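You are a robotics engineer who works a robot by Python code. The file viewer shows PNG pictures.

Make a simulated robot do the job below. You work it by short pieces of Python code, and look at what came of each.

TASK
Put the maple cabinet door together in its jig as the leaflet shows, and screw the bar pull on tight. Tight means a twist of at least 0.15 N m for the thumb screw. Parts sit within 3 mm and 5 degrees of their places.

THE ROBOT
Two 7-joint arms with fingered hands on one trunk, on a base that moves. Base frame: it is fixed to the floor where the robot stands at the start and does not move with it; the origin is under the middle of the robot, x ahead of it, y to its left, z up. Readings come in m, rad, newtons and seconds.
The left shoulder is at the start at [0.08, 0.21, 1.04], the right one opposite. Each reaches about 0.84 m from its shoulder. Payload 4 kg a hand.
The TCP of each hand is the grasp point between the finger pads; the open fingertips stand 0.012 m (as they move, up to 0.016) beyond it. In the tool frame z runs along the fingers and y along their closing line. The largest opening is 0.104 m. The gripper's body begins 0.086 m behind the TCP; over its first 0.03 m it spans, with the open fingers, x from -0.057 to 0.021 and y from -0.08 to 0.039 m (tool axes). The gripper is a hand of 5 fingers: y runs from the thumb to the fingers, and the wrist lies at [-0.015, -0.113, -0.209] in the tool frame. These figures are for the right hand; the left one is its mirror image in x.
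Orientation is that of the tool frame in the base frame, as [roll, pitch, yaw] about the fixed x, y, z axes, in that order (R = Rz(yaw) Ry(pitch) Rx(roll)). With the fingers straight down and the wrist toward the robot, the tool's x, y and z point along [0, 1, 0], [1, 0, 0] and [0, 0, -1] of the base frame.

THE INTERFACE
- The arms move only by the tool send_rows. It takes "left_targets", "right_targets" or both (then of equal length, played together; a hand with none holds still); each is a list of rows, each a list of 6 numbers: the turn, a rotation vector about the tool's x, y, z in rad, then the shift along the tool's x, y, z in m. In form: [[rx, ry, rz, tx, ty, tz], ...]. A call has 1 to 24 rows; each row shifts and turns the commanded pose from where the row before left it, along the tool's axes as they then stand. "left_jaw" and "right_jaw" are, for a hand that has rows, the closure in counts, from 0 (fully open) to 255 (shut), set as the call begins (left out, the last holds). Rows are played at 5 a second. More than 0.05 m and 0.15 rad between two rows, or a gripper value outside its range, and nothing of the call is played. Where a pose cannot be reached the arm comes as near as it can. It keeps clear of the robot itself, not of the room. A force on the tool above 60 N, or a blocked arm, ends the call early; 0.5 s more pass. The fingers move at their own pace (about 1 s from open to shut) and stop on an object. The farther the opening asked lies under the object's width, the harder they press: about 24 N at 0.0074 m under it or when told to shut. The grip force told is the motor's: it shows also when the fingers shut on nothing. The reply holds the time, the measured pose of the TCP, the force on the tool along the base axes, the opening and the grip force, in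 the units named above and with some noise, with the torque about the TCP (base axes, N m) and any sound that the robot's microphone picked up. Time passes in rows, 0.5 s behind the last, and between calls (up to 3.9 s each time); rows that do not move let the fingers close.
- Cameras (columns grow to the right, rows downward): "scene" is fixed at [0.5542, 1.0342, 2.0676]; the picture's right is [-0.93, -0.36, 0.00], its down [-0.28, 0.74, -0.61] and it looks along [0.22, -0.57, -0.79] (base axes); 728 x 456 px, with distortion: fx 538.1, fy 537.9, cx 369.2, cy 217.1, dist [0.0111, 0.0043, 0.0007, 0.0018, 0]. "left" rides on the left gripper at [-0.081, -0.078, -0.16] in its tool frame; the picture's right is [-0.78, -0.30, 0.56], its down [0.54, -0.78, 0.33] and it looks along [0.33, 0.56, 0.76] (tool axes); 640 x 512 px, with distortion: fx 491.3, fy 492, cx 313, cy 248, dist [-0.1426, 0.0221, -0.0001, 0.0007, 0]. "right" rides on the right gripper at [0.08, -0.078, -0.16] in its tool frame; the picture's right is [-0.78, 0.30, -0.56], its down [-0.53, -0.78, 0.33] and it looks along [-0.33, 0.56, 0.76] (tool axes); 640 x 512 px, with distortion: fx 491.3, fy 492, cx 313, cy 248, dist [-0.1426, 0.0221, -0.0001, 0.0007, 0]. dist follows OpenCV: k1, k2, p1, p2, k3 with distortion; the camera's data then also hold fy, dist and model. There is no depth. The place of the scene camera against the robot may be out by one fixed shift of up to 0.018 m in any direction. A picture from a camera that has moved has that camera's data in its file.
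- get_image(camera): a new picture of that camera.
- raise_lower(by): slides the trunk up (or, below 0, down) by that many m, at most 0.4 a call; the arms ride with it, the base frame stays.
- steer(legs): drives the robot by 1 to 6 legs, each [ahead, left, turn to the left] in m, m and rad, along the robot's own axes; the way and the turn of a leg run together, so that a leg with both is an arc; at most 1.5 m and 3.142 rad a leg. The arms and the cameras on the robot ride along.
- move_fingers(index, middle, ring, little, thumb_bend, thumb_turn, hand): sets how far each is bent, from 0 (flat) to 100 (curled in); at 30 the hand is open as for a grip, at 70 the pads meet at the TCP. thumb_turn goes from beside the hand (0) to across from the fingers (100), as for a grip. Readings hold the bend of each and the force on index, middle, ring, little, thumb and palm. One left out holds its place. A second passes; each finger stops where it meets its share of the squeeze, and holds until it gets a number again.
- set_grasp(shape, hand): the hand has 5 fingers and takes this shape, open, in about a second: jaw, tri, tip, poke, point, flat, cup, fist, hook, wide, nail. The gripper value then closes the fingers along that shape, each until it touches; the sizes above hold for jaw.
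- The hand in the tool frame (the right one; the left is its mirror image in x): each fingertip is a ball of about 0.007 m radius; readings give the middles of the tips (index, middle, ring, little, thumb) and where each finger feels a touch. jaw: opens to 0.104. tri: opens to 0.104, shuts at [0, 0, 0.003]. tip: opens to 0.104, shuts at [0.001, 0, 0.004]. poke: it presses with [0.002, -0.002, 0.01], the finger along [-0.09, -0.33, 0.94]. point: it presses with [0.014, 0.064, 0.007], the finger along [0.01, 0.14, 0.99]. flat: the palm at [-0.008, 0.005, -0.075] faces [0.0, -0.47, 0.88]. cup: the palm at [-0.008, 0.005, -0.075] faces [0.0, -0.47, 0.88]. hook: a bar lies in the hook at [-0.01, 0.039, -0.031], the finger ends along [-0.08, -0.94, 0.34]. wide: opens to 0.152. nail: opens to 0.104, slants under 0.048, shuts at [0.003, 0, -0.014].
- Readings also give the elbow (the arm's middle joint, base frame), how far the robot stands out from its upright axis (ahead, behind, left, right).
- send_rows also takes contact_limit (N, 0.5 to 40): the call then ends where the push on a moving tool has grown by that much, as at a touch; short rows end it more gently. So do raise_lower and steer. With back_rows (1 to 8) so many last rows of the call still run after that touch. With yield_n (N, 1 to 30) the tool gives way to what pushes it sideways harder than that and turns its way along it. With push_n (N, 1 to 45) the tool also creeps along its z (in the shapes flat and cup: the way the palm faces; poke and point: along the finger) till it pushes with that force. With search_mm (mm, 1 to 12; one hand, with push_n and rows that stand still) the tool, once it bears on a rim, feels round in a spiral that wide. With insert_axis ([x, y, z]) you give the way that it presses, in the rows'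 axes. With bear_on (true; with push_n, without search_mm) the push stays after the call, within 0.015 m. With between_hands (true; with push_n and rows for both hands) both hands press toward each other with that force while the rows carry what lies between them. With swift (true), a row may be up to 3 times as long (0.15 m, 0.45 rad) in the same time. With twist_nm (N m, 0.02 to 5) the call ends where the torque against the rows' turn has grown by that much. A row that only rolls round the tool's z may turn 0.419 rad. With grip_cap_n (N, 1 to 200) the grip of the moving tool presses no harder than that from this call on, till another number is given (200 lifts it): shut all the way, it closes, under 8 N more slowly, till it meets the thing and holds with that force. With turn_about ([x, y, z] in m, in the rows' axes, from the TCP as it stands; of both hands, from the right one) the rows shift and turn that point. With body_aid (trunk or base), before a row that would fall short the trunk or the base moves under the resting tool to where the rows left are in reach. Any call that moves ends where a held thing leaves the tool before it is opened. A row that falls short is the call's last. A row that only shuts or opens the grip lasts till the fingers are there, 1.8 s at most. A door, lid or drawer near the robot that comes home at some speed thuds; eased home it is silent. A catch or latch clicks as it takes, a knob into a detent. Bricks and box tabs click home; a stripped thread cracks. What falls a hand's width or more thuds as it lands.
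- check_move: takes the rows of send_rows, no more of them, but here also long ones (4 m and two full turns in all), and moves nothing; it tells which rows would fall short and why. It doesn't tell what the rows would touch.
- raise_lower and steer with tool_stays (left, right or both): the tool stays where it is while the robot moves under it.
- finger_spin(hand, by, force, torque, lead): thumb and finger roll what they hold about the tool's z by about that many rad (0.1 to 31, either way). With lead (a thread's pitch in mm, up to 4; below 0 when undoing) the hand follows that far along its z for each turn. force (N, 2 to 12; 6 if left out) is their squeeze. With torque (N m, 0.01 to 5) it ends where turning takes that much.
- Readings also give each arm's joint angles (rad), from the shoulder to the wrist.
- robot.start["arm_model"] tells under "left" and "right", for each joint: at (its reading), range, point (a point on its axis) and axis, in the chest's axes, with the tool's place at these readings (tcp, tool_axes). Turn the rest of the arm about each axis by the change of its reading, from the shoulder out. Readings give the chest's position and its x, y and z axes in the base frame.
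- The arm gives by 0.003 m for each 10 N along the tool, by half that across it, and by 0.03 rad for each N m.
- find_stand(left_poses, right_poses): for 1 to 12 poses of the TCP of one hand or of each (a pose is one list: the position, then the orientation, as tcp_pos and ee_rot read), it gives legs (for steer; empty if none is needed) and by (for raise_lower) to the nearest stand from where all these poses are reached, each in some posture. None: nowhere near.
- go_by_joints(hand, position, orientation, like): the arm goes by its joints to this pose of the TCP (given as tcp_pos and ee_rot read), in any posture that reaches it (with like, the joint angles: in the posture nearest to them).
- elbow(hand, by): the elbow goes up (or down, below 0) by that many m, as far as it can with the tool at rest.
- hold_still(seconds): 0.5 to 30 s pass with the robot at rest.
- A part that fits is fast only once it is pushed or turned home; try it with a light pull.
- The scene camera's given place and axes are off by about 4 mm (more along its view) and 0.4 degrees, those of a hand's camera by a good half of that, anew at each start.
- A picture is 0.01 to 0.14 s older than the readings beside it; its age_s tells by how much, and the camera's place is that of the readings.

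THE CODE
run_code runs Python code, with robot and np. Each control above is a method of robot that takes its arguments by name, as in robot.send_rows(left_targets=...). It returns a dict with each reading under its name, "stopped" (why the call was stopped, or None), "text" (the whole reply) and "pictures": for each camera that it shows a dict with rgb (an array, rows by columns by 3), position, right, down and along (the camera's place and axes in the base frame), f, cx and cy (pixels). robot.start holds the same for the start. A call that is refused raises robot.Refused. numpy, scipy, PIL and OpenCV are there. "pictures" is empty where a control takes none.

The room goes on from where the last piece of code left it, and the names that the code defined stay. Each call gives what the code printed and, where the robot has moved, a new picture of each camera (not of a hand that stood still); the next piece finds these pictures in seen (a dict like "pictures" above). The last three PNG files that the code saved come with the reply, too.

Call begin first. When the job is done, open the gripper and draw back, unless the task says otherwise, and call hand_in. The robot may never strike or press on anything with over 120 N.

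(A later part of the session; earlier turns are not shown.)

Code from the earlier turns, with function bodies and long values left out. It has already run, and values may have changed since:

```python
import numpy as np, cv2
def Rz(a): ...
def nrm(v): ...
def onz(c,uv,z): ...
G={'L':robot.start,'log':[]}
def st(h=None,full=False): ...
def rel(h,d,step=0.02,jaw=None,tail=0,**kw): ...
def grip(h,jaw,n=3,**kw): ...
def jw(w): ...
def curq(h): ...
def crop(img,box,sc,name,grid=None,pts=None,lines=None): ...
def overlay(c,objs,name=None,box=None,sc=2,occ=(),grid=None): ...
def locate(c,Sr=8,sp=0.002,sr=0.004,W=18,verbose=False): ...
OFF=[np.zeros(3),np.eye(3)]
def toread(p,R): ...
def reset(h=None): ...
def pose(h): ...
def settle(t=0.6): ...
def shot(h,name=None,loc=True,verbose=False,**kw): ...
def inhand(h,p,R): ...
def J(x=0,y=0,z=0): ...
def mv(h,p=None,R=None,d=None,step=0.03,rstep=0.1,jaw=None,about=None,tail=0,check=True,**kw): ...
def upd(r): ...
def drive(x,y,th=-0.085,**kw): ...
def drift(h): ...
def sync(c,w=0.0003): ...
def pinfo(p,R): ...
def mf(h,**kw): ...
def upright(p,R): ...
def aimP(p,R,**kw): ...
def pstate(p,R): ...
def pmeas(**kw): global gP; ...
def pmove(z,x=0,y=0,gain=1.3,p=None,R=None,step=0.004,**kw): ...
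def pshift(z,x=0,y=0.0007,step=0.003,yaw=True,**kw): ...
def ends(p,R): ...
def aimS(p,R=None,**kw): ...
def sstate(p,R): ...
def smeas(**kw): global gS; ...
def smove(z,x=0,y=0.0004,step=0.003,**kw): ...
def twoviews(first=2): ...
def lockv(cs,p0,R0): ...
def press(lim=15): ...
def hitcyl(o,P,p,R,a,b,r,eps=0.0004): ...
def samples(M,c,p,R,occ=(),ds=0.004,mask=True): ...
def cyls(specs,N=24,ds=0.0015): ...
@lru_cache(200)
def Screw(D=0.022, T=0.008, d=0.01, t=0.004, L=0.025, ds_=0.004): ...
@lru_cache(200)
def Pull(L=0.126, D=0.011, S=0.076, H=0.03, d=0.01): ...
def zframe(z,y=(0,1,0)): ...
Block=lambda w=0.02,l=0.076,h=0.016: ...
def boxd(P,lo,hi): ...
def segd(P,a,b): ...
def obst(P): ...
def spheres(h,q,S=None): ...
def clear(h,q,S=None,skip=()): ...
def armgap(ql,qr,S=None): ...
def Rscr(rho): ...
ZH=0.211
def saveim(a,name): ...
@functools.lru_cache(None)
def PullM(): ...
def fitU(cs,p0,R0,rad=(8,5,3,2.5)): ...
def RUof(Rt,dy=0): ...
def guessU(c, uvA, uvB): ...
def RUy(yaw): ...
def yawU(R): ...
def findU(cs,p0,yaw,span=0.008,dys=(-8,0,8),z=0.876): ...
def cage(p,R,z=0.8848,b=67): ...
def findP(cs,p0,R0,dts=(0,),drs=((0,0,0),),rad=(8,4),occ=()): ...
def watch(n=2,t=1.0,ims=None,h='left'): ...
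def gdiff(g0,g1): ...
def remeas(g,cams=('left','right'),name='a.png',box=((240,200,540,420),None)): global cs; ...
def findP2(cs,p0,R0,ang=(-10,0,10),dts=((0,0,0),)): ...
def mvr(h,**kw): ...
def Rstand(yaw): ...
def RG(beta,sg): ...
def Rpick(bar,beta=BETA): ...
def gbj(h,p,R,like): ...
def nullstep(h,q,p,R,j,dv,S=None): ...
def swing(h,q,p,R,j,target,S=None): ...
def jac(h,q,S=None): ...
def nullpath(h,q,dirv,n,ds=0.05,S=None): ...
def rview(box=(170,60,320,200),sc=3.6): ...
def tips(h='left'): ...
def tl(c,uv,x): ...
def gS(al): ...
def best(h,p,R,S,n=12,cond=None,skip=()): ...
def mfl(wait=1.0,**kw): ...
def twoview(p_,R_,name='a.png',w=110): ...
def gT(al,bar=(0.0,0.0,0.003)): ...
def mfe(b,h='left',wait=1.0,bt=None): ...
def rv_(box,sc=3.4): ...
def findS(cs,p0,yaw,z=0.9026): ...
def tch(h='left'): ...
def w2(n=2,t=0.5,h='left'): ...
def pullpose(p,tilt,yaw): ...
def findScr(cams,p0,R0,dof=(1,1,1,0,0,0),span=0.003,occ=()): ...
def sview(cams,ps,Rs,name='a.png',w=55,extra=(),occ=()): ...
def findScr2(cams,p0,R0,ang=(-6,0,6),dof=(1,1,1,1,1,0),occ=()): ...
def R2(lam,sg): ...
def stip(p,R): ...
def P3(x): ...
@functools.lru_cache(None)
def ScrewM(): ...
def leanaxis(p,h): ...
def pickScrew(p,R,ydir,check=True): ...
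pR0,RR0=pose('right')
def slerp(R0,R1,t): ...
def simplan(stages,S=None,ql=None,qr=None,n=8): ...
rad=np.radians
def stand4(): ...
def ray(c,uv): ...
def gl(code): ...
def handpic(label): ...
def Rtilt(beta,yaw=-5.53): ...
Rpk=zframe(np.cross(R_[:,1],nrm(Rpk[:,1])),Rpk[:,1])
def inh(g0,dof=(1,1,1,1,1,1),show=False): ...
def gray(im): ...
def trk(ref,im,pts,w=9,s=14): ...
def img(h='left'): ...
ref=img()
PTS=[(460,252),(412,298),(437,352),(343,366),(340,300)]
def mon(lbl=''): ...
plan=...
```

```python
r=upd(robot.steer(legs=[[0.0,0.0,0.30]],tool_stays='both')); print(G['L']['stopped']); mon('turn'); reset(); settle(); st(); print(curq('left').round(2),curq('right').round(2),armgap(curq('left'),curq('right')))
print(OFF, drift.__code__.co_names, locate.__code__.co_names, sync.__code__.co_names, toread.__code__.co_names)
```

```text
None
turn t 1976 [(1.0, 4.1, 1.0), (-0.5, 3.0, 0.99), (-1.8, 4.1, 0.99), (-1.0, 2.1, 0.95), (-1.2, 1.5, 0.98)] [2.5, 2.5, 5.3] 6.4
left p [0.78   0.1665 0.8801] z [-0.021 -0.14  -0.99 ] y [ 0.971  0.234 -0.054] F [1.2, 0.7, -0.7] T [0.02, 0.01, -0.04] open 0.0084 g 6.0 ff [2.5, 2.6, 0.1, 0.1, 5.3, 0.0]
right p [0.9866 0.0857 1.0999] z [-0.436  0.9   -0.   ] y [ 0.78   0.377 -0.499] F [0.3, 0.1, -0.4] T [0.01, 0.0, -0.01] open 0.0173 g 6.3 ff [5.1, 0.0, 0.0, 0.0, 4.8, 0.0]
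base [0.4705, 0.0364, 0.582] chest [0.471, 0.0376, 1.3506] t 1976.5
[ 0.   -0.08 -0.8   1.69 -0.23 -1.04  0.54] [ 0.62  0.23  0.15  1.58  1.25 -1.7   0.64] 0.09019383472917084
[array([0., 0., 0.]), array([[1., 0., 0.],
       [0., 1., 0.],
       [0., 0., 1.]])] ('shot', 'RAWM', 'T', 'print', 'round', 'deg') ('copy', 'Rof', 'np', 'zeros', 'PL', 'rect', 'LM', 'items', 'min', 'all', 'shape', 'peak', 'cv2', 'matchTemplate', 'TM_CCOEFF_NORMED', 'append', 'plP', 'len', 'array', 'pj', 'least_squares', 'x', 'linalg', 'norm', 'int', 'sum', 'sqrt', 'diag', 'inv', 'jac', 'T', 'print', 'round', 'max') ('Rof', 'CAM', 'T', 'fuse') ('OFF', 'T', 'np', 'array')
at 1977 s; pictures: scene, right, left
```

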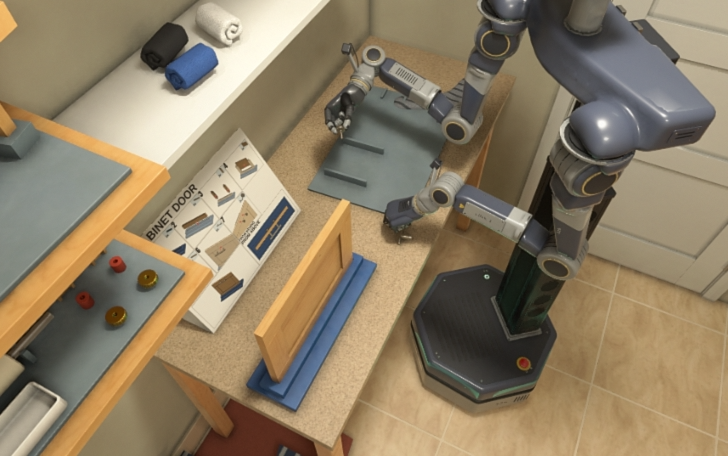

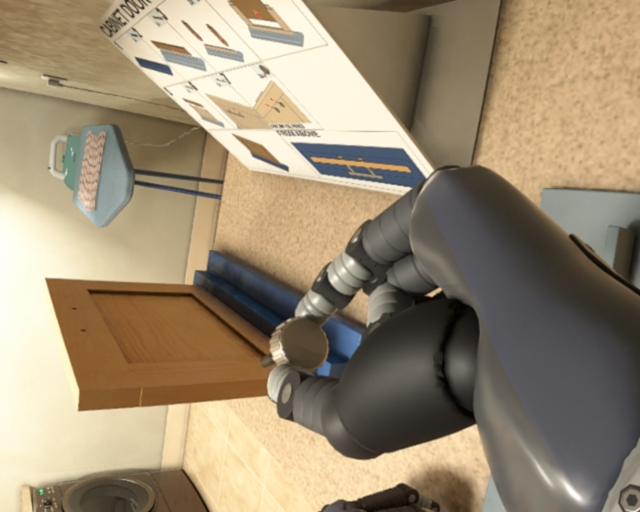

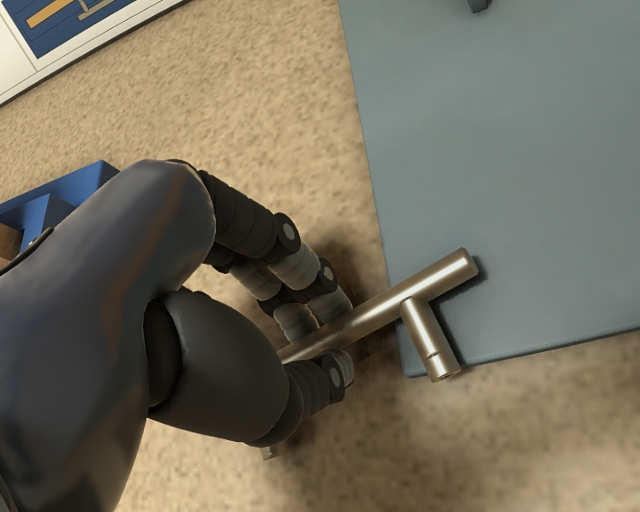

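```python
mvr('left',p=(0.786,0.163,0.879),R=Rpk,step=0.003); settle(); ref=img(); w2(2)
for cap in (8,10,13):
    grip('left',255,5,grip_cap_n=cap); mon('cap %d'%cap); w2(1,2.0); mon('   ')
```

```text
ff [2.8, 2.1, 5.1] tips [[-9.0, 9.9, 3.2], [8.8, 10.8, 3.8], [-0.6, -12.0, 3.9]] touch  [[-9.1, 4.8, 2.5], [8.9, 5.7, 1.9], -, -, [0.2, -6.2, 2.0]] F [-0.03, 0.28, -1.26]
  ff [2.8, 2.1, 5.0] tips [[-9.0, 9.9, 3.2], [8.8, 10.8, 3.8], [-0.6, -12.0, 3.9]] touch  [[-9.4, 4.6, 3.3], [10.0, 4.9, 2.7], -, -, [0.0, -5.8, 2.1]] F [0.33, -0.24, -0.81]
cap 8 t 1980 [(0.8, 1.3, 1.0), (0.5, 1.0, 0.99), (0.4, 1.5, 0.98), (0.0, -0.3, 0.99), (-0.1, 0.4, 0.99)] [3.6, 3.3, 6.8] 8.4
  ff [3.6, 3.3, 6.8] tips [[-9.0, 9.9, 3.2], [7.7, 9.4, 4.0], [-0.6, -12.0, 3.9]] touch  [[-9.7, 4.7, 3.3], [8.6, 4.5, 2.3], -, -, [0.5, -6.8, 2.3]] F [0.06, 0.07, -0.99]
    t 1982 [(0.8, 1.2, 1.0), (0.6, 1.0, 0.99), (0.4, 1.5, 0.98), (0.0, -0.3, 0.99), (-0.1, 0.4, 0.99)] [3.6, 3.3, 6.8] 8.0
cap 10 t 1984 [(-0.9, -2.8, 1.0), (-0.2, -2.3, 0.99), (0.8, -3.0, 1.0), (-0.3, -1.6, 0.99), (-1.1, 0.8, 0.99)] [4.3, 4.6, 9.1] 10.0
  ff [4.4, 5.0, 9.3] tips [[-8.5, 9.9, 3.2], [8.4, 10.1, 2.4], [-0.6, -12.0, 3.9]] touch  [[-8.0, 5.1, 3.4], [8.1, 5.6, 1.8], -, -, [0.1, -5.1, 2.2]] F [0.08, 0.0, -1.01]
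    t 1986 [(-0.8, -2.1, 1.0), (-0.1, -1.8, 1.0), (0.5, -2.4, 0.98), (-0.2, -0.9, 0.99), (-1.1, 0.8, 0.99)] [4.4, 5.0, 9.3] 9.6
cap 13 t 1987 [(-1.0, -0.2, 1.0), (-1.3, -0.4, 0.99), (-1.6, -0.4, 0.99), (-2.0, -2.1, 0.99), (-0.2, 0.9, 0.98)] [5.6, 6.0, 12.1] 13.0
  ff [5.8, 6.1, 12.1] tips [[-8.5, 9.9, 3.2], [8.6, 9.4, 4.2], [-0.3, -9.5, 3.0]] touch  [[-7.4, 6.9, 2.3], [9.0, 5.4, 2.2], -, -, [-0.2, -5.0, 1.8]] F [-0.13, -0.06, -1.31]
    t 1989 [(-1.0, -0.2, 1.0), (-1.3, -0.4, 0.99), (-1.6, -0.4, 0.99), (-2.0, -2.1, 0.99), (-0.2, 1.0, 0.98)] [5.8, 6.1, 12.1] 13.5
at 1989 s; pictures: scene, left
```

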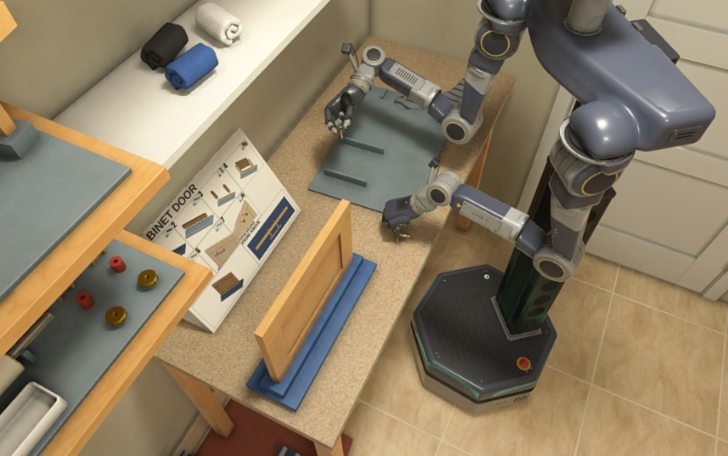

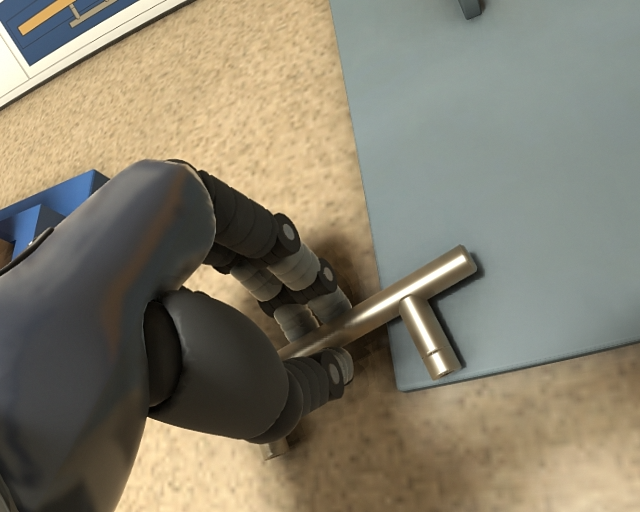

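```python
upd(robot.hold_still(seconds=20)); mon('rest')
for i in range(2):
    upd(robot.send_rows(left_targets=[[0,0,0,0,0,-0.012],[0,0,0,0,0,0.012]]*3+[[0,0,0,0,0,-0.004]]+[[0,0,0.05,0,0.008,0],[0,0,-0.05,0,-0.008,0]]*4+[[0,0,0,0,0,0.004]])); mon('shake')
for cap in (17,24):
    grip('left',255,5,grip_cap_n=cap); mon('cap %d'%cap); w2(1,4.0); mon('   ')
```

```text
rest t 2009 [(0.2, -0.2, 1.0), (0.2, -0.2, 1.0), (0.4, -0.8, 0.99), (-1.0, -1.8, 0.99), (-0.8, 1.9, 0.99)] [5.8, 5.4, 11.2] 13.4
shake t 2012 [(0.5, 2.9, 0.99), (-0.2, 2.1, 1.0), (-1.2, 2.4, 0.99), (-2.2, -0.6, 0.99), (-1.0, 2.2, 0.99)] [5.6, 5.3, 11.0] 12.4
shake t 2016 [(0.2, 1.2, 1.0), (-0.2, 0.8, 1.0), (-0.5, 0.8, 0.99), (-1.1, -0.8, 0.98), (-0.9, 2.0, 0.99)] [5.9, 4.9, 10.9] 13.7
cap 17 t 2017 [(0.1, 2.0, 1.0), (-0.8, 1.6, 0.99), (-1.4, 2.7, 0.99), (-1.8, -3.1, 0.98), (1.8, 0.9, 0.97)] [8.2, 7.0, 15.0] 17.5
  ff [8.2, 7.1, 15.0] tips [[-8.5, 9.0, 3.5], [9.2, 9.5, 3.0], [0.0, -10.0, 2.8]] touch  [[-8.7, 4.0, 1.6], [8.9, 4.1, 2.8], -, -, [-0.1, -5.7, 1.4]] F [0.14, 0.13, -1.06]
    t 2021 [(0.1, 2.0, 1.0), (-0.8, 1.6, 0.99), (-1.4, 2.7, 0.99), (-1.0, -1.5, 0.98), (1.8, 0.9, 0.97)] [8.2, 7.1, 15.0] 17.1
cap 24 t 2022 [(-6.6, -7.3, 0.99), (-4.1, -5.4, 0.99), (-1.8, -7.2, 0.99), (-1.8, -5.2, 0.97), (-1.7, 0.9, 0.97)] [12.0, 9.8, 21.6] 23.7
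  ff [3.7, 0.0, 3.6] tips [[-11.0, 1.0, 2.9], [8.2, 1.8, 3.3], [-1.0, 1.0, 1.6]] touch  [[-10.5, 6.7, -18.8], -, -, -, [-4.1, -2.7, -21.3]] F [-0.02, -0.06, -0.83]
    t 2026 [(11.0, 3.7, 0.55), (-14.0, 10.0, 0.45), (6.0, 12.0, 0.04), (-4.2, 0.3, 0.57), (-14.0, -14.0, 0.49)] [3.7, 0.0, 3.6] 24.4
at 2026 s; pictures: scene, left
```

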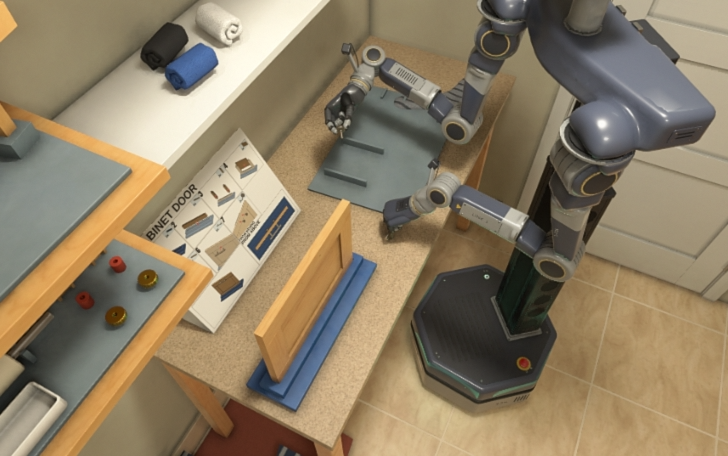

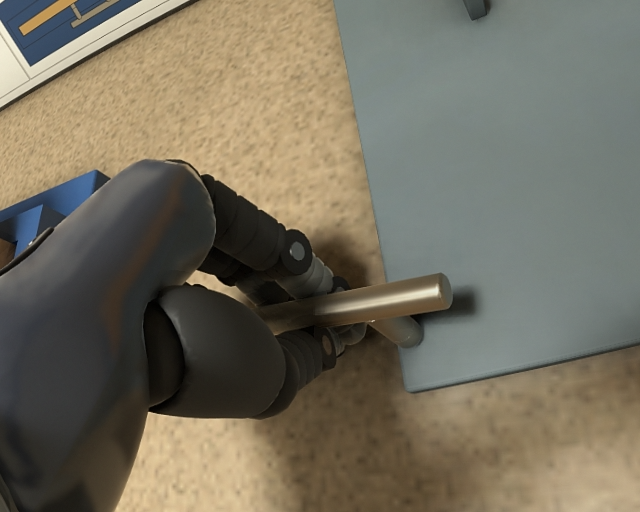

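```python
grip('left',255,2,grip_cap_n=8)
rel('left',(0,0,0.02),step=0.003); settle(); w2(1)
mvr('left',p=(0.80,0.212,0.897),R=Rtilt(0,0),step=0.006,rstep=0.03); settle(); w2(2)
a=shot('left'); b=shot('right'); crop(a['rgb'],(220,200,540,420),4,'a.png')
```

```text
ff [1.3, 0.4, 1.5] tips [[-8.8, 3.9, 4.1], [8.7, 2.0, 4.2], [0.0, -0.4, 2.3]] touch  [[-8.2, 7.6, -18.4], [12.6, 11.9, -12.1], -, -, [-2.1, -1.8, -20.0]] F [0.0, -0.08, -1.26]
  ff [1.4, 0.4, 1.7] tips [[-8.8, 3.9, 4.1], [8.7, 2.0, 4.2], [0.0, -0.4, 2.3]] touch  [[-8.3, 8.7, -18.2], [12.2, 12.0, -12.5], -, -, [-1.7, -1.6, -21.2]] F [0.07, -0.2, -1.31]
  ff [1.4, 0.3, 1.6] tips [[-8.8, 3.9, 4.1], [8.7, 2.0, 4.2], [0.0, -0.4, 2.3]] touch  [[-7.9, 8.2, -19.5], [11.9, 12.3, -11.2], -, -, [-1.7, -1.4, -20.5]] F [-0.21, -0.16, -1.6]
at 2035 s; pictures: scene, left, a.png
```

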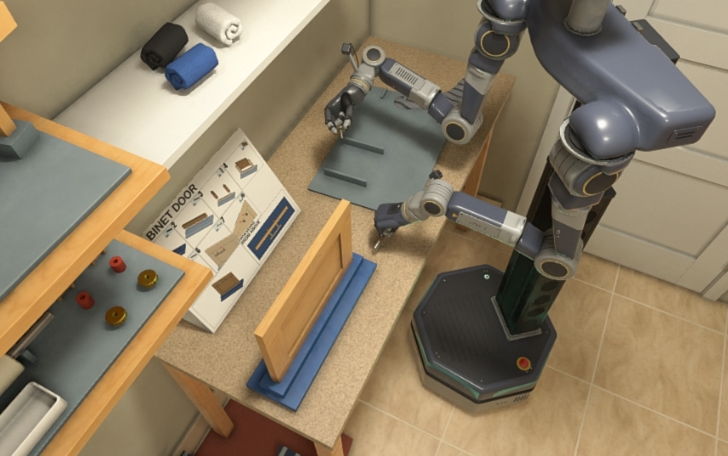

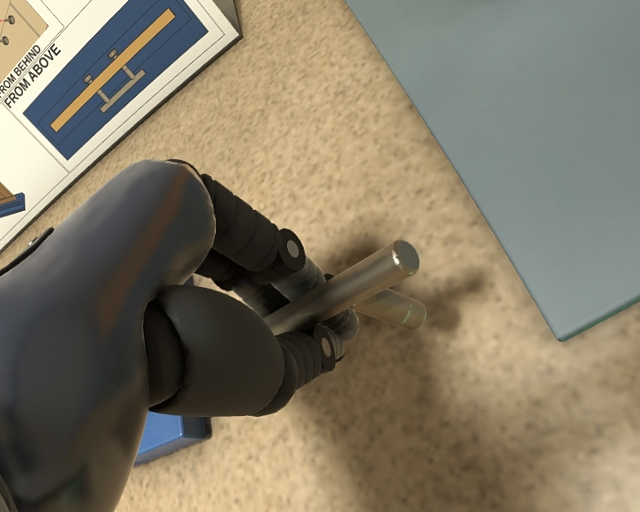

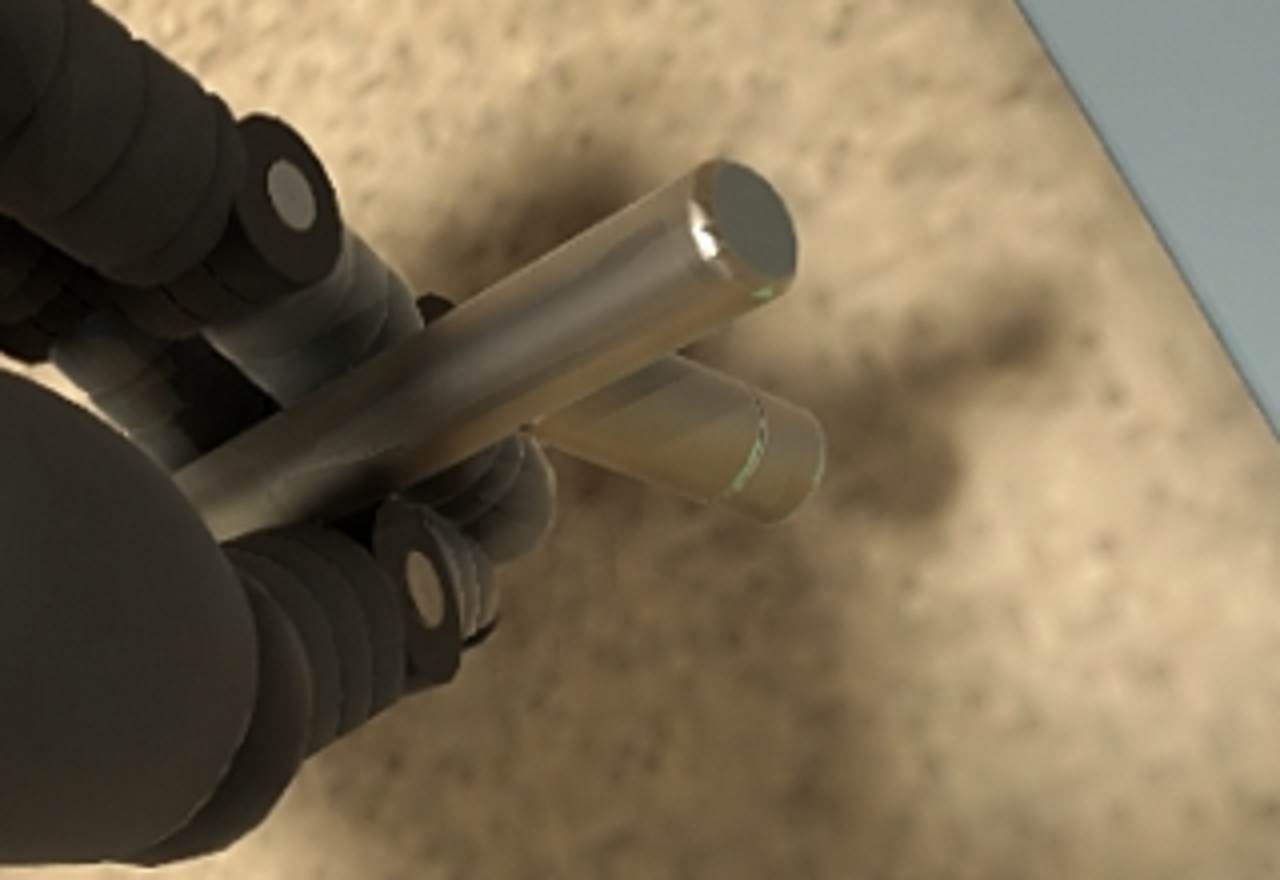

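```python
mvr('left',p=(0.80,0.212,0.885),step=0.003); settle(); w2(1)
for i in range(6):
    mv('left',d=(0,0,-0.002),step=0.001,contact_limit=2.5); w2(1); print(pose('left')[0], G['L']['left_tcp_pos'])
    if G['L']['left_mean force'][2]>-0.25: break
a=shot('left'); crop(a['rgb'],(220,200,540,420),4,'a.png',grid=20)
```

```text
ff [1.3, 0.1, 1.3] tips [[-8.8, 3.9, 4.1], [9.2, 1.8, 2.6], [0.0, -0.4, 2.3]] touch  [[-7.9, 8.5, -18.2], -, -, -, [-3.2, -2.0, -19.1]] F [-0.21, 0.71, -0.87]
  ff [1.4, 0.0, 1.3] tips [[-8.8, 3.9, 4.1], [9.2, 1.8, 2.6], [0.0, -0.4, 2.3]] touch  [[-7.6, 8.4, -19.1], -, -, -, [-3.0, -1.0, -19.8]] F [0.15, 0.0, -0.75]
[0.8    0.212  0.8827] [0.7995, 0.2117, 0.8817]
  ff [1.2, 0.1, 1.2] tips [[-8.8, 3.9, 4.1], [9.2, 1.8, 2.6], [0.0, -0.4, 2.3]] touch  [[-8.5, 7.7, -19.0], -, -, -, [-2.5, -2.2, -19.4]] F [0.09, -0.17, -0.67]
[0.8    0.212  0.8807] [0.8016, 0.2125, 0.8804]
  ff [0.7, 0.0, 0.7] tips [[-9.2, 3.1, 4.1], [9.2, 1.8, 2.6], [-0.2, -0.8, 1.6]] touch  [[-7.9, 6.7, -18.9], -, -, -, [-2.2, -2.0, -20.3]] F [-0.13, 0.06, -0.39]
[0.8    0.212  0.8787] [0.8014, 0.2105, 0.8791]
  ff [0.8, 0.1, 0.8] tips [[-9.2, 3.1, 4.1], [9.2, 1.8, 2.6], [-0.2, -0.8, 1.6]] touch  [[-8.4, 7.1, -19.1], -, -, -, [-3.1, -1.7, -20.4]] F [-0.08, 0.01, -0.56]
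[0.8    0.212  0.8767] [0.8017, 0.212, 0.8776]
  ff [0.8, 0.0, 0.7] tips [[-9.2, 3.1, 4.1], [9.2, 1.8, 2.6], [-0.2, -0.8, 1.6]] touch  [[-7.8, 6.1, -19.1], -, -, -, [-2.9, -2.6, -19.8]] F [-0.31, -0.06, -0.62]
[0.8    0.212  0.8747] [0.8016, 0.2124, 0.8743]
  ff [0.8, 0.0, 0.8] tips [[-9.2, 3.1, 4.1], [9.2, 1.8, 2.6], [-0.2, -0.8, 1.6]] touch  [[-7.7, 7.4, -18.5], -, -, -, [-3.5, -3.0, -19.9]] F [-0.38, 0.21, -0.63]
[0.8    0.212  0.8727] [0.8013, 0.2107, 0.8722]
at 2046 s; pictures: scene, left, a.png
```

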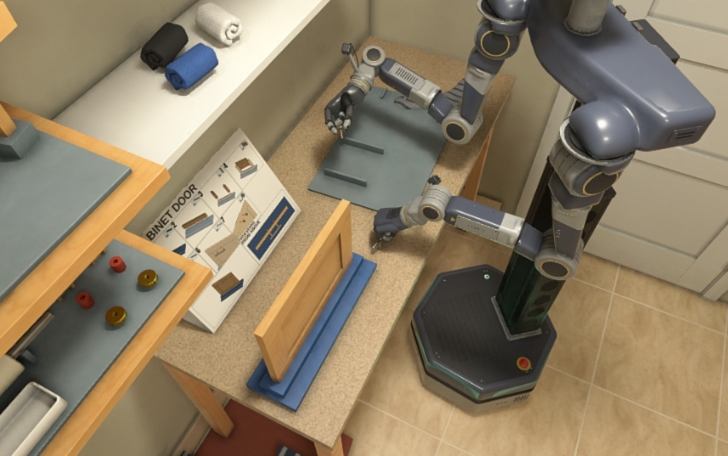

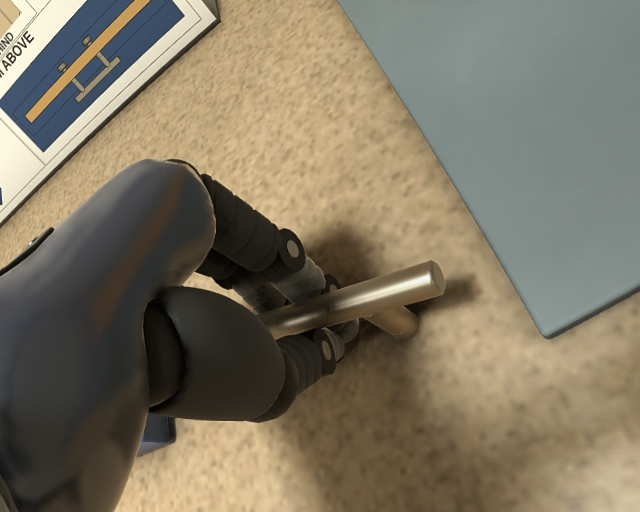

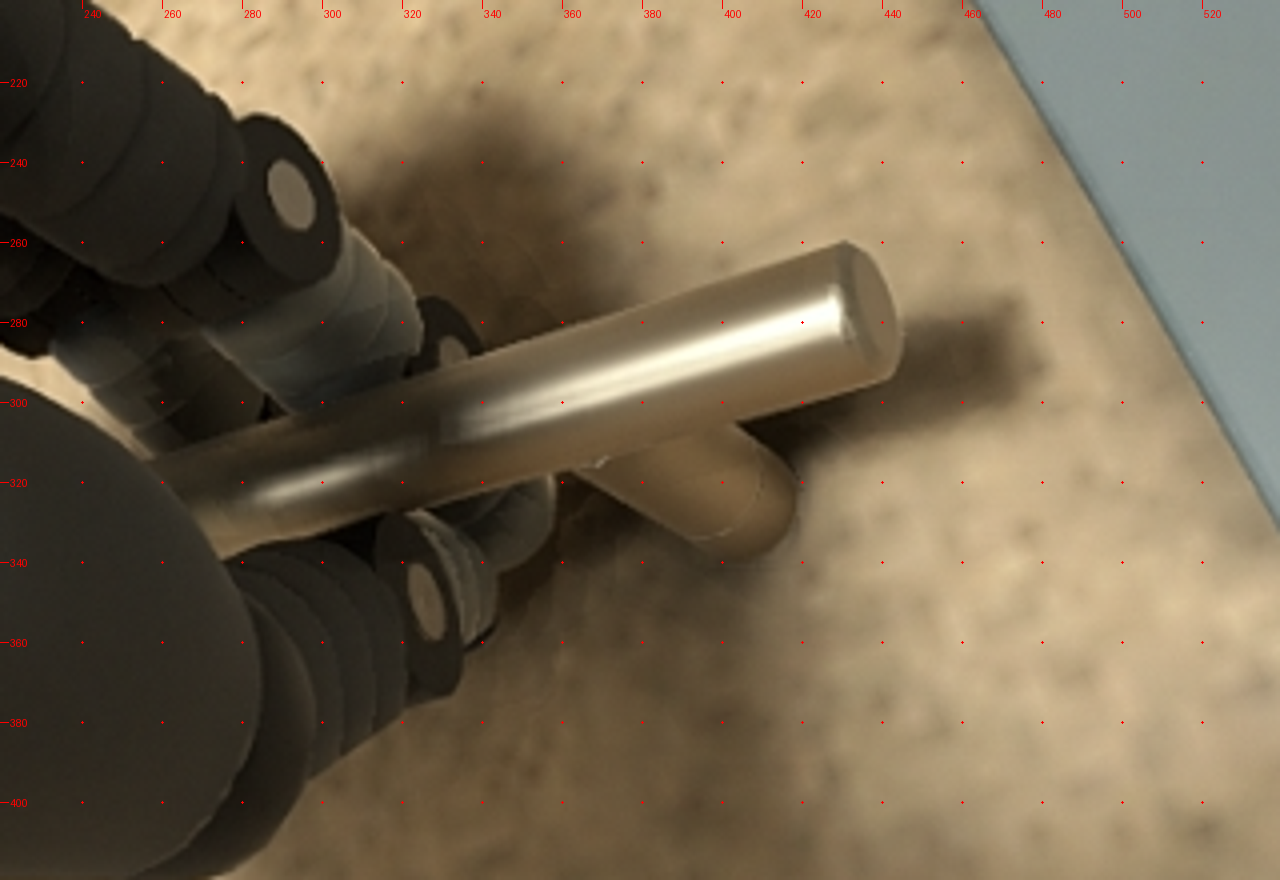

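```python
E1=onz(a,(437.5,277),0.8935); E2=onz(a,(285,321),0.8925); F1=onz(a,(403.5,324),0.861)
yb=nrm(E2-E1); top=E1+yb*0.026; print(E1,E2,yb,'post top',top,'foot',F1,'diff',(F1-top))
pm=E1+yb*0.064; zb=np.array([0,0,-1.]); zb=nrm(zb-yb*(zb@yb)); R0=np.c_[np.cross(yb,zb),yb,zb]
overlay(a,[(PullM(),pm,R0)],name='a.png',box=(220,200,540,420),sc=4); print(pm,inhand('left',pm,R0))
```

```text
[0.7887 0.1567 0.8935] [0.8057 0.2136 0.8925] [ 0.2873  0.9577 -0.0168] post top [0.7961 0.1816 0.8931] foot [0.7948 0.1827 0.861 ] diff [-0.0013  0.001  -0.0321]
[0.807  0.218  0.8924] (array([ 0.0056,  0.0063, -0.02  ]), array([[ 0.2832,  0.9589, -0.0147],
       [-0.959 ,  0.2831, -0.0085],
       [-0.004 ,  0.0165,  0.9999]]))
at 2046 s; pictures: a.png
```

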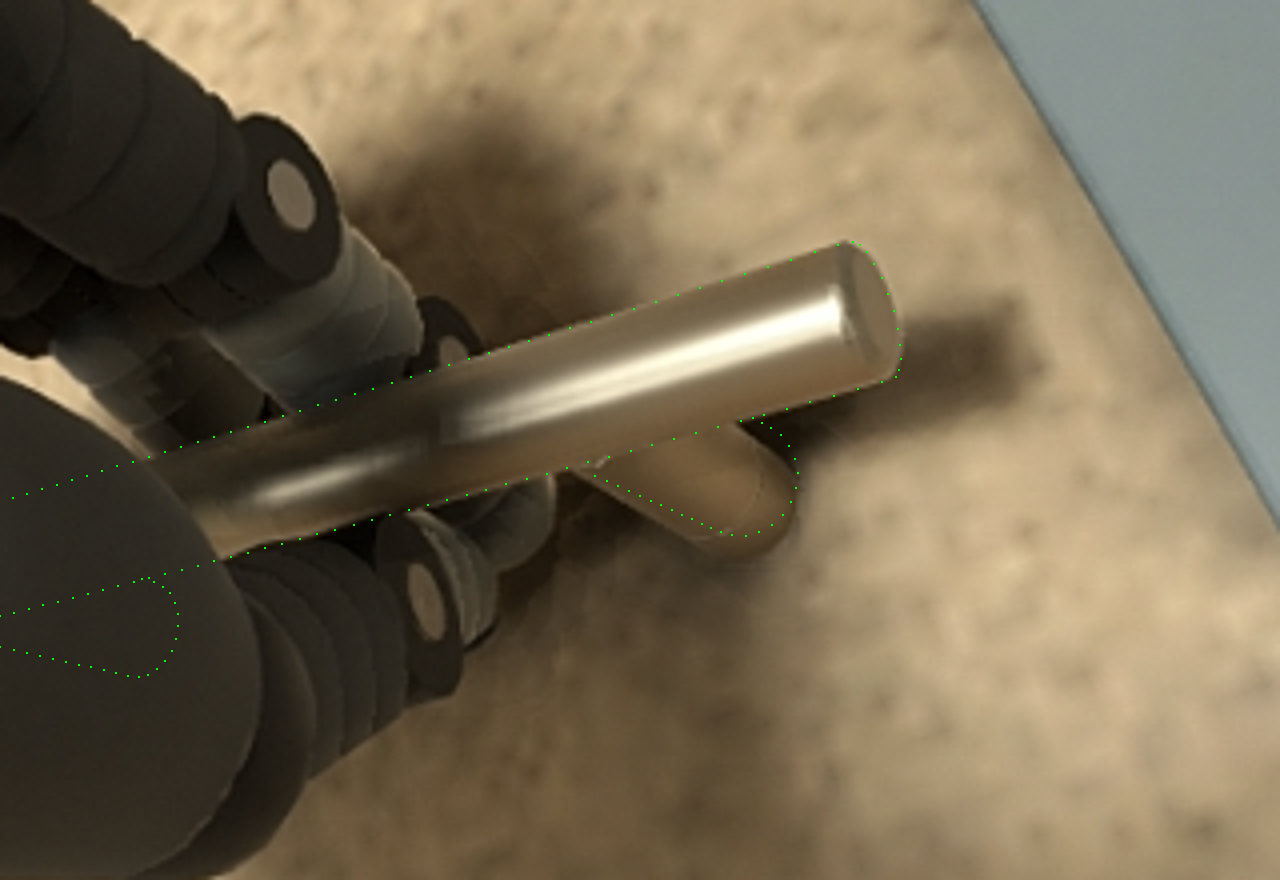

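```python
grip('left',jw(0.008),3); w2(1)
grip('left',jw(0.018),3); w2(1)
grip('left',jw(0.036),3); w2(1)
a=shot('left'); overlay(a,[(PullM(),pm,R0)],name='a.png',box=(180,200,540,480),sc=3.5)
```

```text
ff [0.0, 0.0, 0.0] tips [[-8.8, 10.9, 3.4], [7.7, 11.6, 4.0], [0.1, -11.7, 1.6]] touch - F [-0.13, 0.01, 0.37]
  ff [0.0, 0.0, 0.1] tips [[-8.5, 16.0, 4.5], [7.7, 15.6, 4.0], [-0.6, -16.4, 1.7]] touch - F [-0.04, -0.12, -0.01]
  ff [0.0, 0.0, 0.1] tips [[-9.0, 25.1, 4.0], [7.2, 25.4, 4.1], [0.6, -25.8, 2.6]] touch - F [0.32, 0.33, 0.08]
at 2052 s; pictures: scene, left, a.png
```

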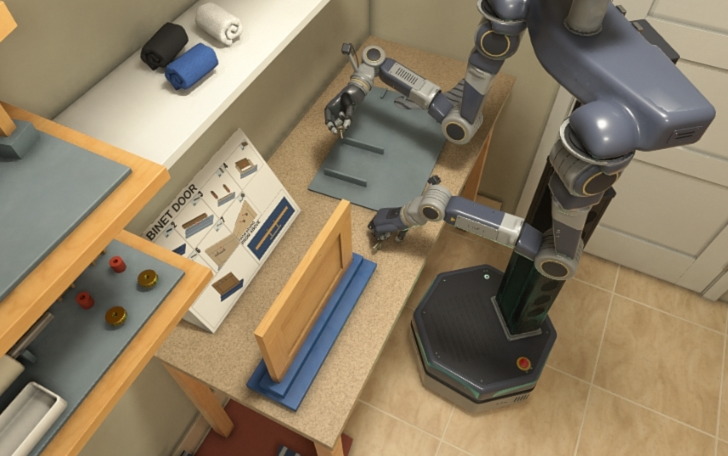

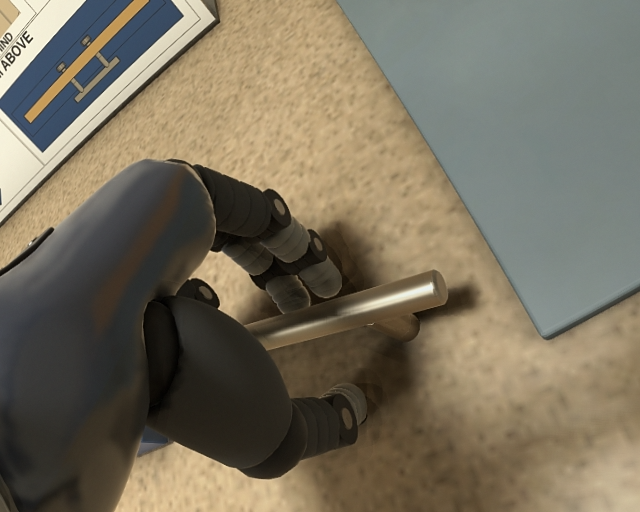

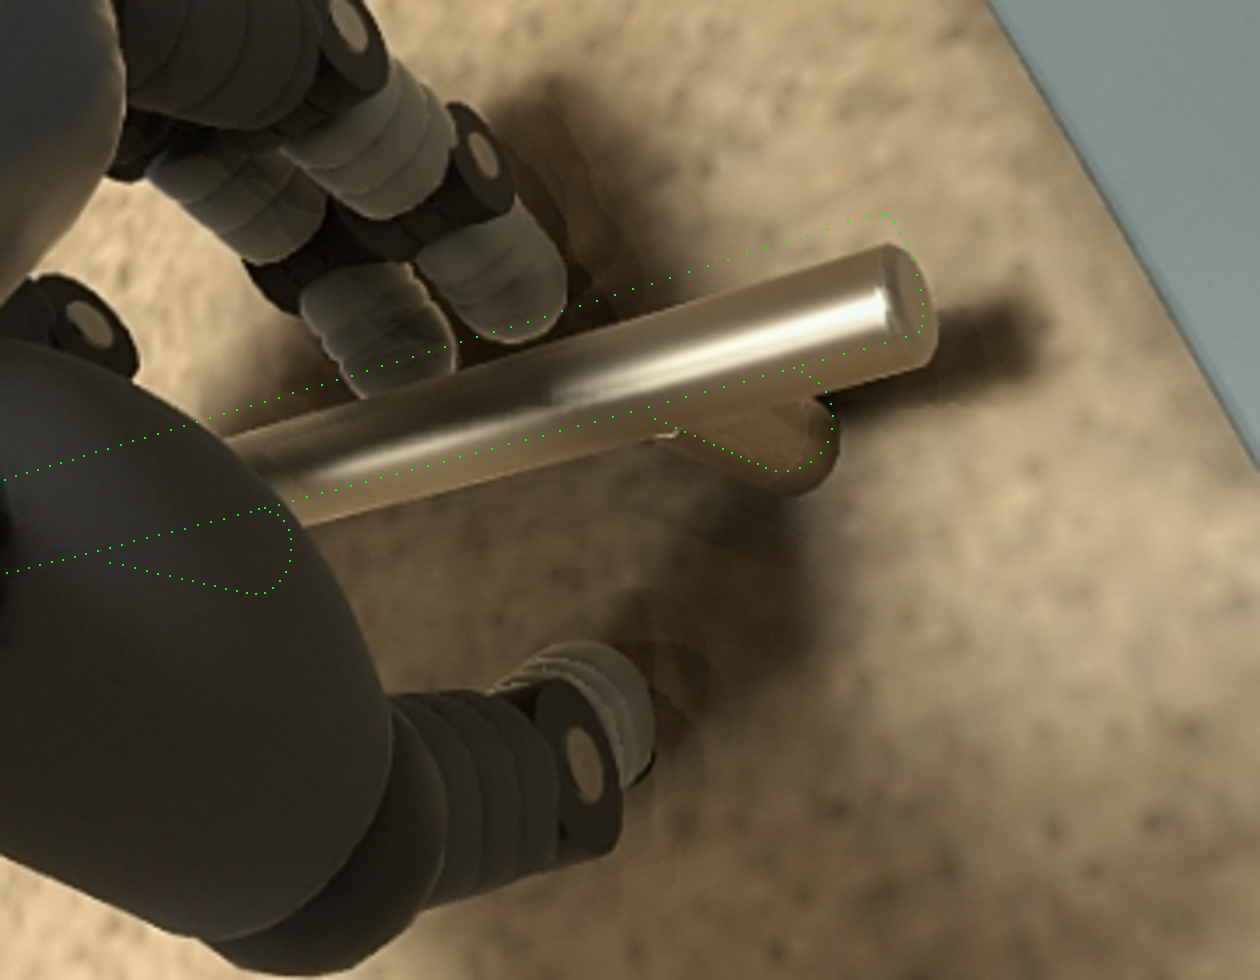

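```python
grip('left',jw(0.05),3); mv('left',d=(0.002,0,0.06),step=0.006); settle()
a=shot('left')
mv('left',p=(0.775,0.25,0.965),R=Rtilt(35,-15),step=0.02,rstep=0.08); settle()
b=shot('left'); cs=[a,b]
pS,RS=findP2(cs,pm+np.array([-0.003,0.001,-0.0005]),R0,ang=(0,))[:2]; twoview(pS,RS,w=150)
plan=[{'left':((0.76,0.30,1.05),Rtilt(45,-5))},{'left':((0.74,0.50,1.12),Rtilt(45))},{'right':((0.97,0.30,1.13),Rz(42)@RR0)},
{'S':(0.52,0.12,rad(55),1.35)},{'S':(0.52,0.12,rad(55),1.32)},
{'right':(J(0.075,-0.08,ZH),Rz(-25)@Rscr(30))},
{'right':(J(0.055,-0.038,ZH),Rscr(30))},{'right':(J(0.022,-0.038,ZH),Rscr(30))},{'right':(J(0.055,0.038,ZH),Rscr(30))}]
Q=simplan(plan,S=stand4())
```

```text
score 0.92 p [0.804  0.2184 0.8925] posts [ 0.003 -0.001 -1.   ] bar [ 0.281  0.96  -0.   ] ends [0.8148 0.2548 0.8605] [0.7934 0.1819 0.8605]
['left'] gap 0.247
     left err 0.0000 mg 0.50 (0.076, 'door', 13) [ 0.02 -0.5   0.01  2.07  1.36 -0.71 -1.4 ]
     right err 0.0000 mg 0.34 (0.122, 'table', 5) [ 0.97  0.23 -0.27  1.58  1.33 -1.62  0.66]
['left'] gap 0.250
     left err 0.0000 mg 0.50 (0.083, 'door', 13) [ 0.3   0.18  0.41  1.8   1.3  -1.48 -1.16]
     right err 0.0000 mg 0.38 (0.122, 'table', 5) [ 0.99  0.23 -0.29  1.58  1.34 -1.62  0.66]
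['right'] gap 0.250
     left err 0.0000 mg 0.53 (0.119, 'door', 13) [ 0.32  0.18  0.39  1.8   1.31 -1.48 -1.15]
     right err 0.0000 mg 0.44 (0.11, 'shelf', 21) [ 0.5   0.57 -0.54  1.3   1.44 -1.22  0.79]
['S'] gap 0.250
     left err 0.0000 mg 0.56 (0.119, 'door', 13) [ 0.03  0.05  0.11  1.93  1.28 -1.29 -1.09]
     right err 0.0000 mg 0.26 (0.11, 'shelf', 21) [ 1.19  0.14 -0.3   1.79  1.35 -1.75  0.75]
['S'] gap 0.250
     left err 0.0000 mg 0.58 (0.119, 'door', 13) [ 0.03  0.11  0.1   1.98  1.24 -1.33 -0.98]
     right err 0.0000 mg 0.24 (0.089, 'table', 5) [ 1.17  0.19 -0.28  1.85  1.38 -1.76  0.86]
['right'] gap 0.236
     left err 0.0000 mg 0.58 (0.119, 'door', 13) [ 0.04  0.11  0.1   1.98  1.24 -1.33 -0.98]
     right err 0.0000 mg 0.28 (0.075, 'leaf', 20) [ 0.98  0.5  -0.68  1.49  1.53 -1.45  0.8 ]
['right'] gap 0.207
     left err 0.0000 mg 0.58 (0.119, 'door', 13) [ 0.04  0.11  0.09  1.98  1.24 -1.33 -0.98]
     right err 0.0000 mg 0.41 (0.037, 'leaf', 12) [ 0.69  0.89 -0.8   0.96  1.86 -1.59  0.51]
['right'] gap 0.175
     left err 0.0000 mg 0.58 (0.119, 'door', 13) [ 0.05  0.11  0.09  1.98  1.24 -1.33 -0.98]
     right err 0.0000 mg 0.42 (0.026, 'door', 13) [ 0.72  0.82 -0.85  1.1   1.84 -1.53  0.58]
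['right'] gap 0.179
     left err 0.0000 mg 0.58 (0.119, 'door', 13) [ 0.05  0.11  0.08  1.98  1.24 -1.33 -0.98]
     right err 0.0000 mg 0.45 (0.031, 'door', 13) [ 0.42  1.06 -0.71  0.57  1.87 -1.56  0.38]
at 2059 s; pictures: scene, left, a.png
```

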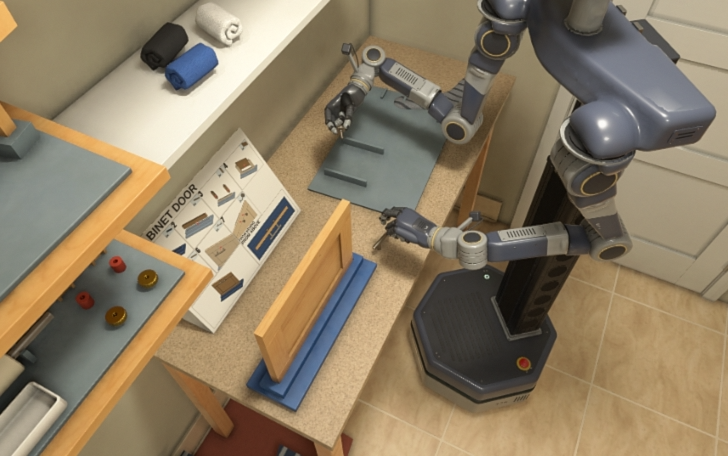

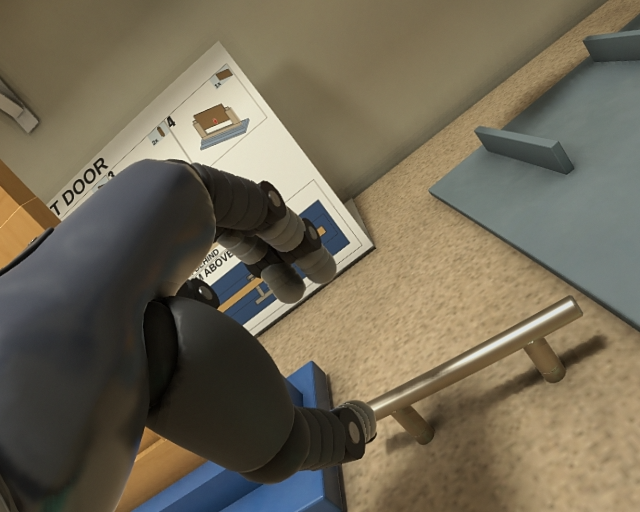

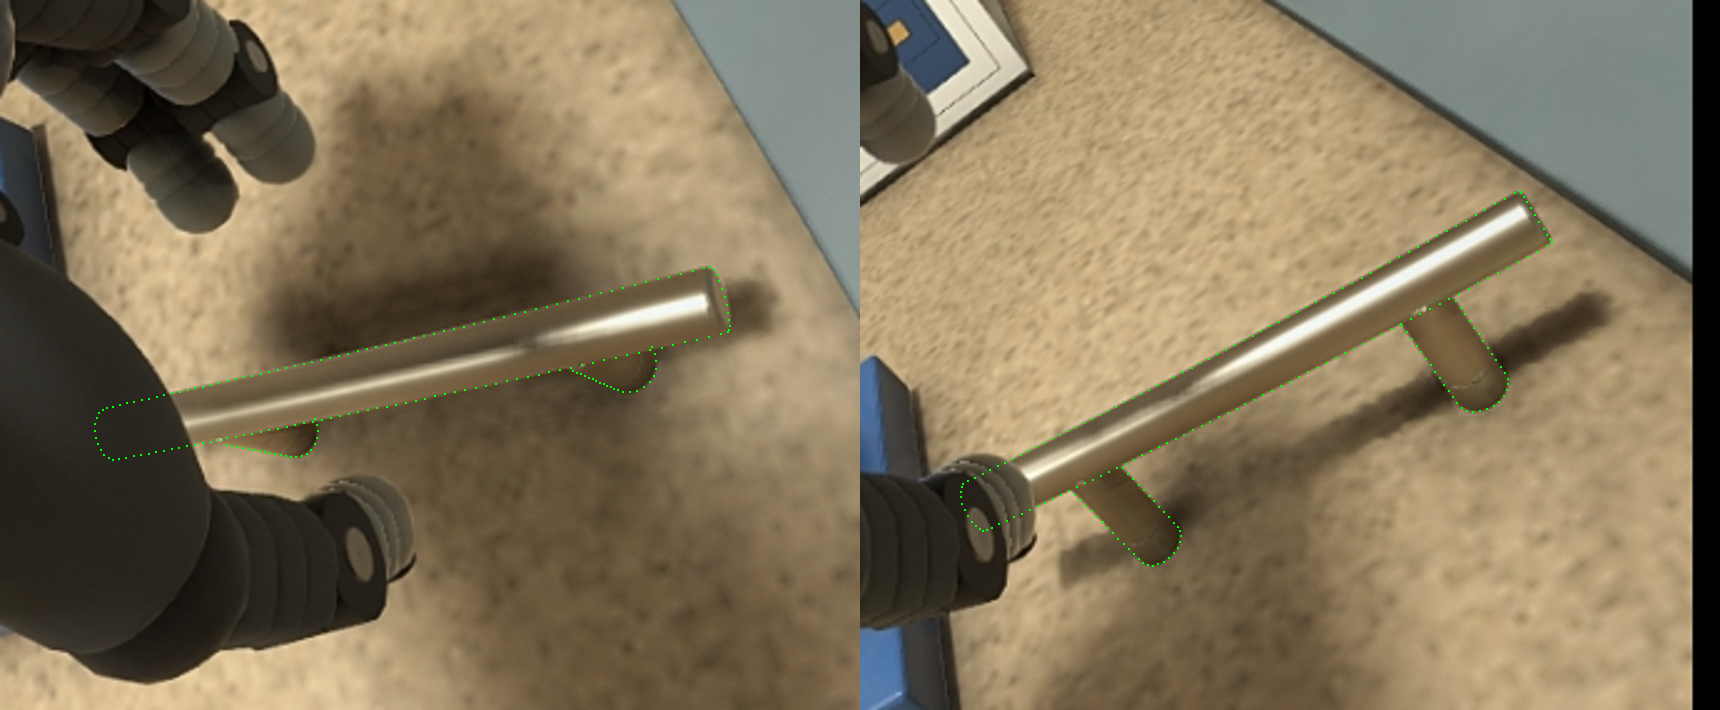

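```python
mvr('left',p=(0.76,0.30,1.05),R=Rtilt(45,-5),step=0.025,rstep=0.08)
mvr('left',p=(0.74,0.50,1.12),R=Rtilt(45),step=0.025,rstep=0.08)
mvr('right',p=(0.97,0.30,1.13),R=Rz(42)@RR0,step=0.012,rstep=0.04)
print(curq('left').round(2),curq('right').round(2))
drive(0.52,0.12,rad(55),tool_stays='both',contact_limit=20)
st(); w2(1,0.5,'right'); print(curq('left').round(2),curq('right').round(2))
```

```text
[ 0.24  0.17  0.48  1.82  1.3  -1.5  -1.15] [ 0.21  0.5  -0.06  1.33  1.23 -1.39  0.77]
stand [0.5152 0.1214 0.962 ] [0.5187, 0.1207, 1.3515]
left p [0.738  0.4986 1.1183] z [ 0.703 -0.065 -0.708] y [ 0.706 -0.061  0.706] F [0.2, -0.2, 0.2] T [-0.03, -0.01, 0.0] open 0.0499 g 0.1 ff [0.0, 0.0, 0.0, 0.0, 0.0, 0.0]
right p [0.9694 0.3005 1.1301] z [-0.673  0.74   0.   ] y [ 0.642  0.584 -0.497] F [0.4, 0.4, -0.6] T [-0.03, 0.03, 0.02] open 0.018 g 6.2 ff [4.8, 0.1, 0.1, 0.1, 4.6, 0.0]
base [0.5152, 0.1214, 0.962] chest [0.5187, 0.1207, 1.3515] t 2074.1
  ff [4.9, 0.1, 4.7] tips [[0.7, 16.2, 4.1], [-8.6, -2.5, -59.0], [0.4, -15.7, 2.7]] touch  [[0.3, 11.6, 4.4], -, -, -, [0.0, -10.5, 3.5]] F [-0.06, 0.13, -0.38]
[-0.04  0.03  0.17  1.95  1.27 -1.27 -1.09] [ 0.69  0.14  0.28  1.79  1.3  -1.83  0.72]
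at 2075 s; pictures: scene, right, left
```

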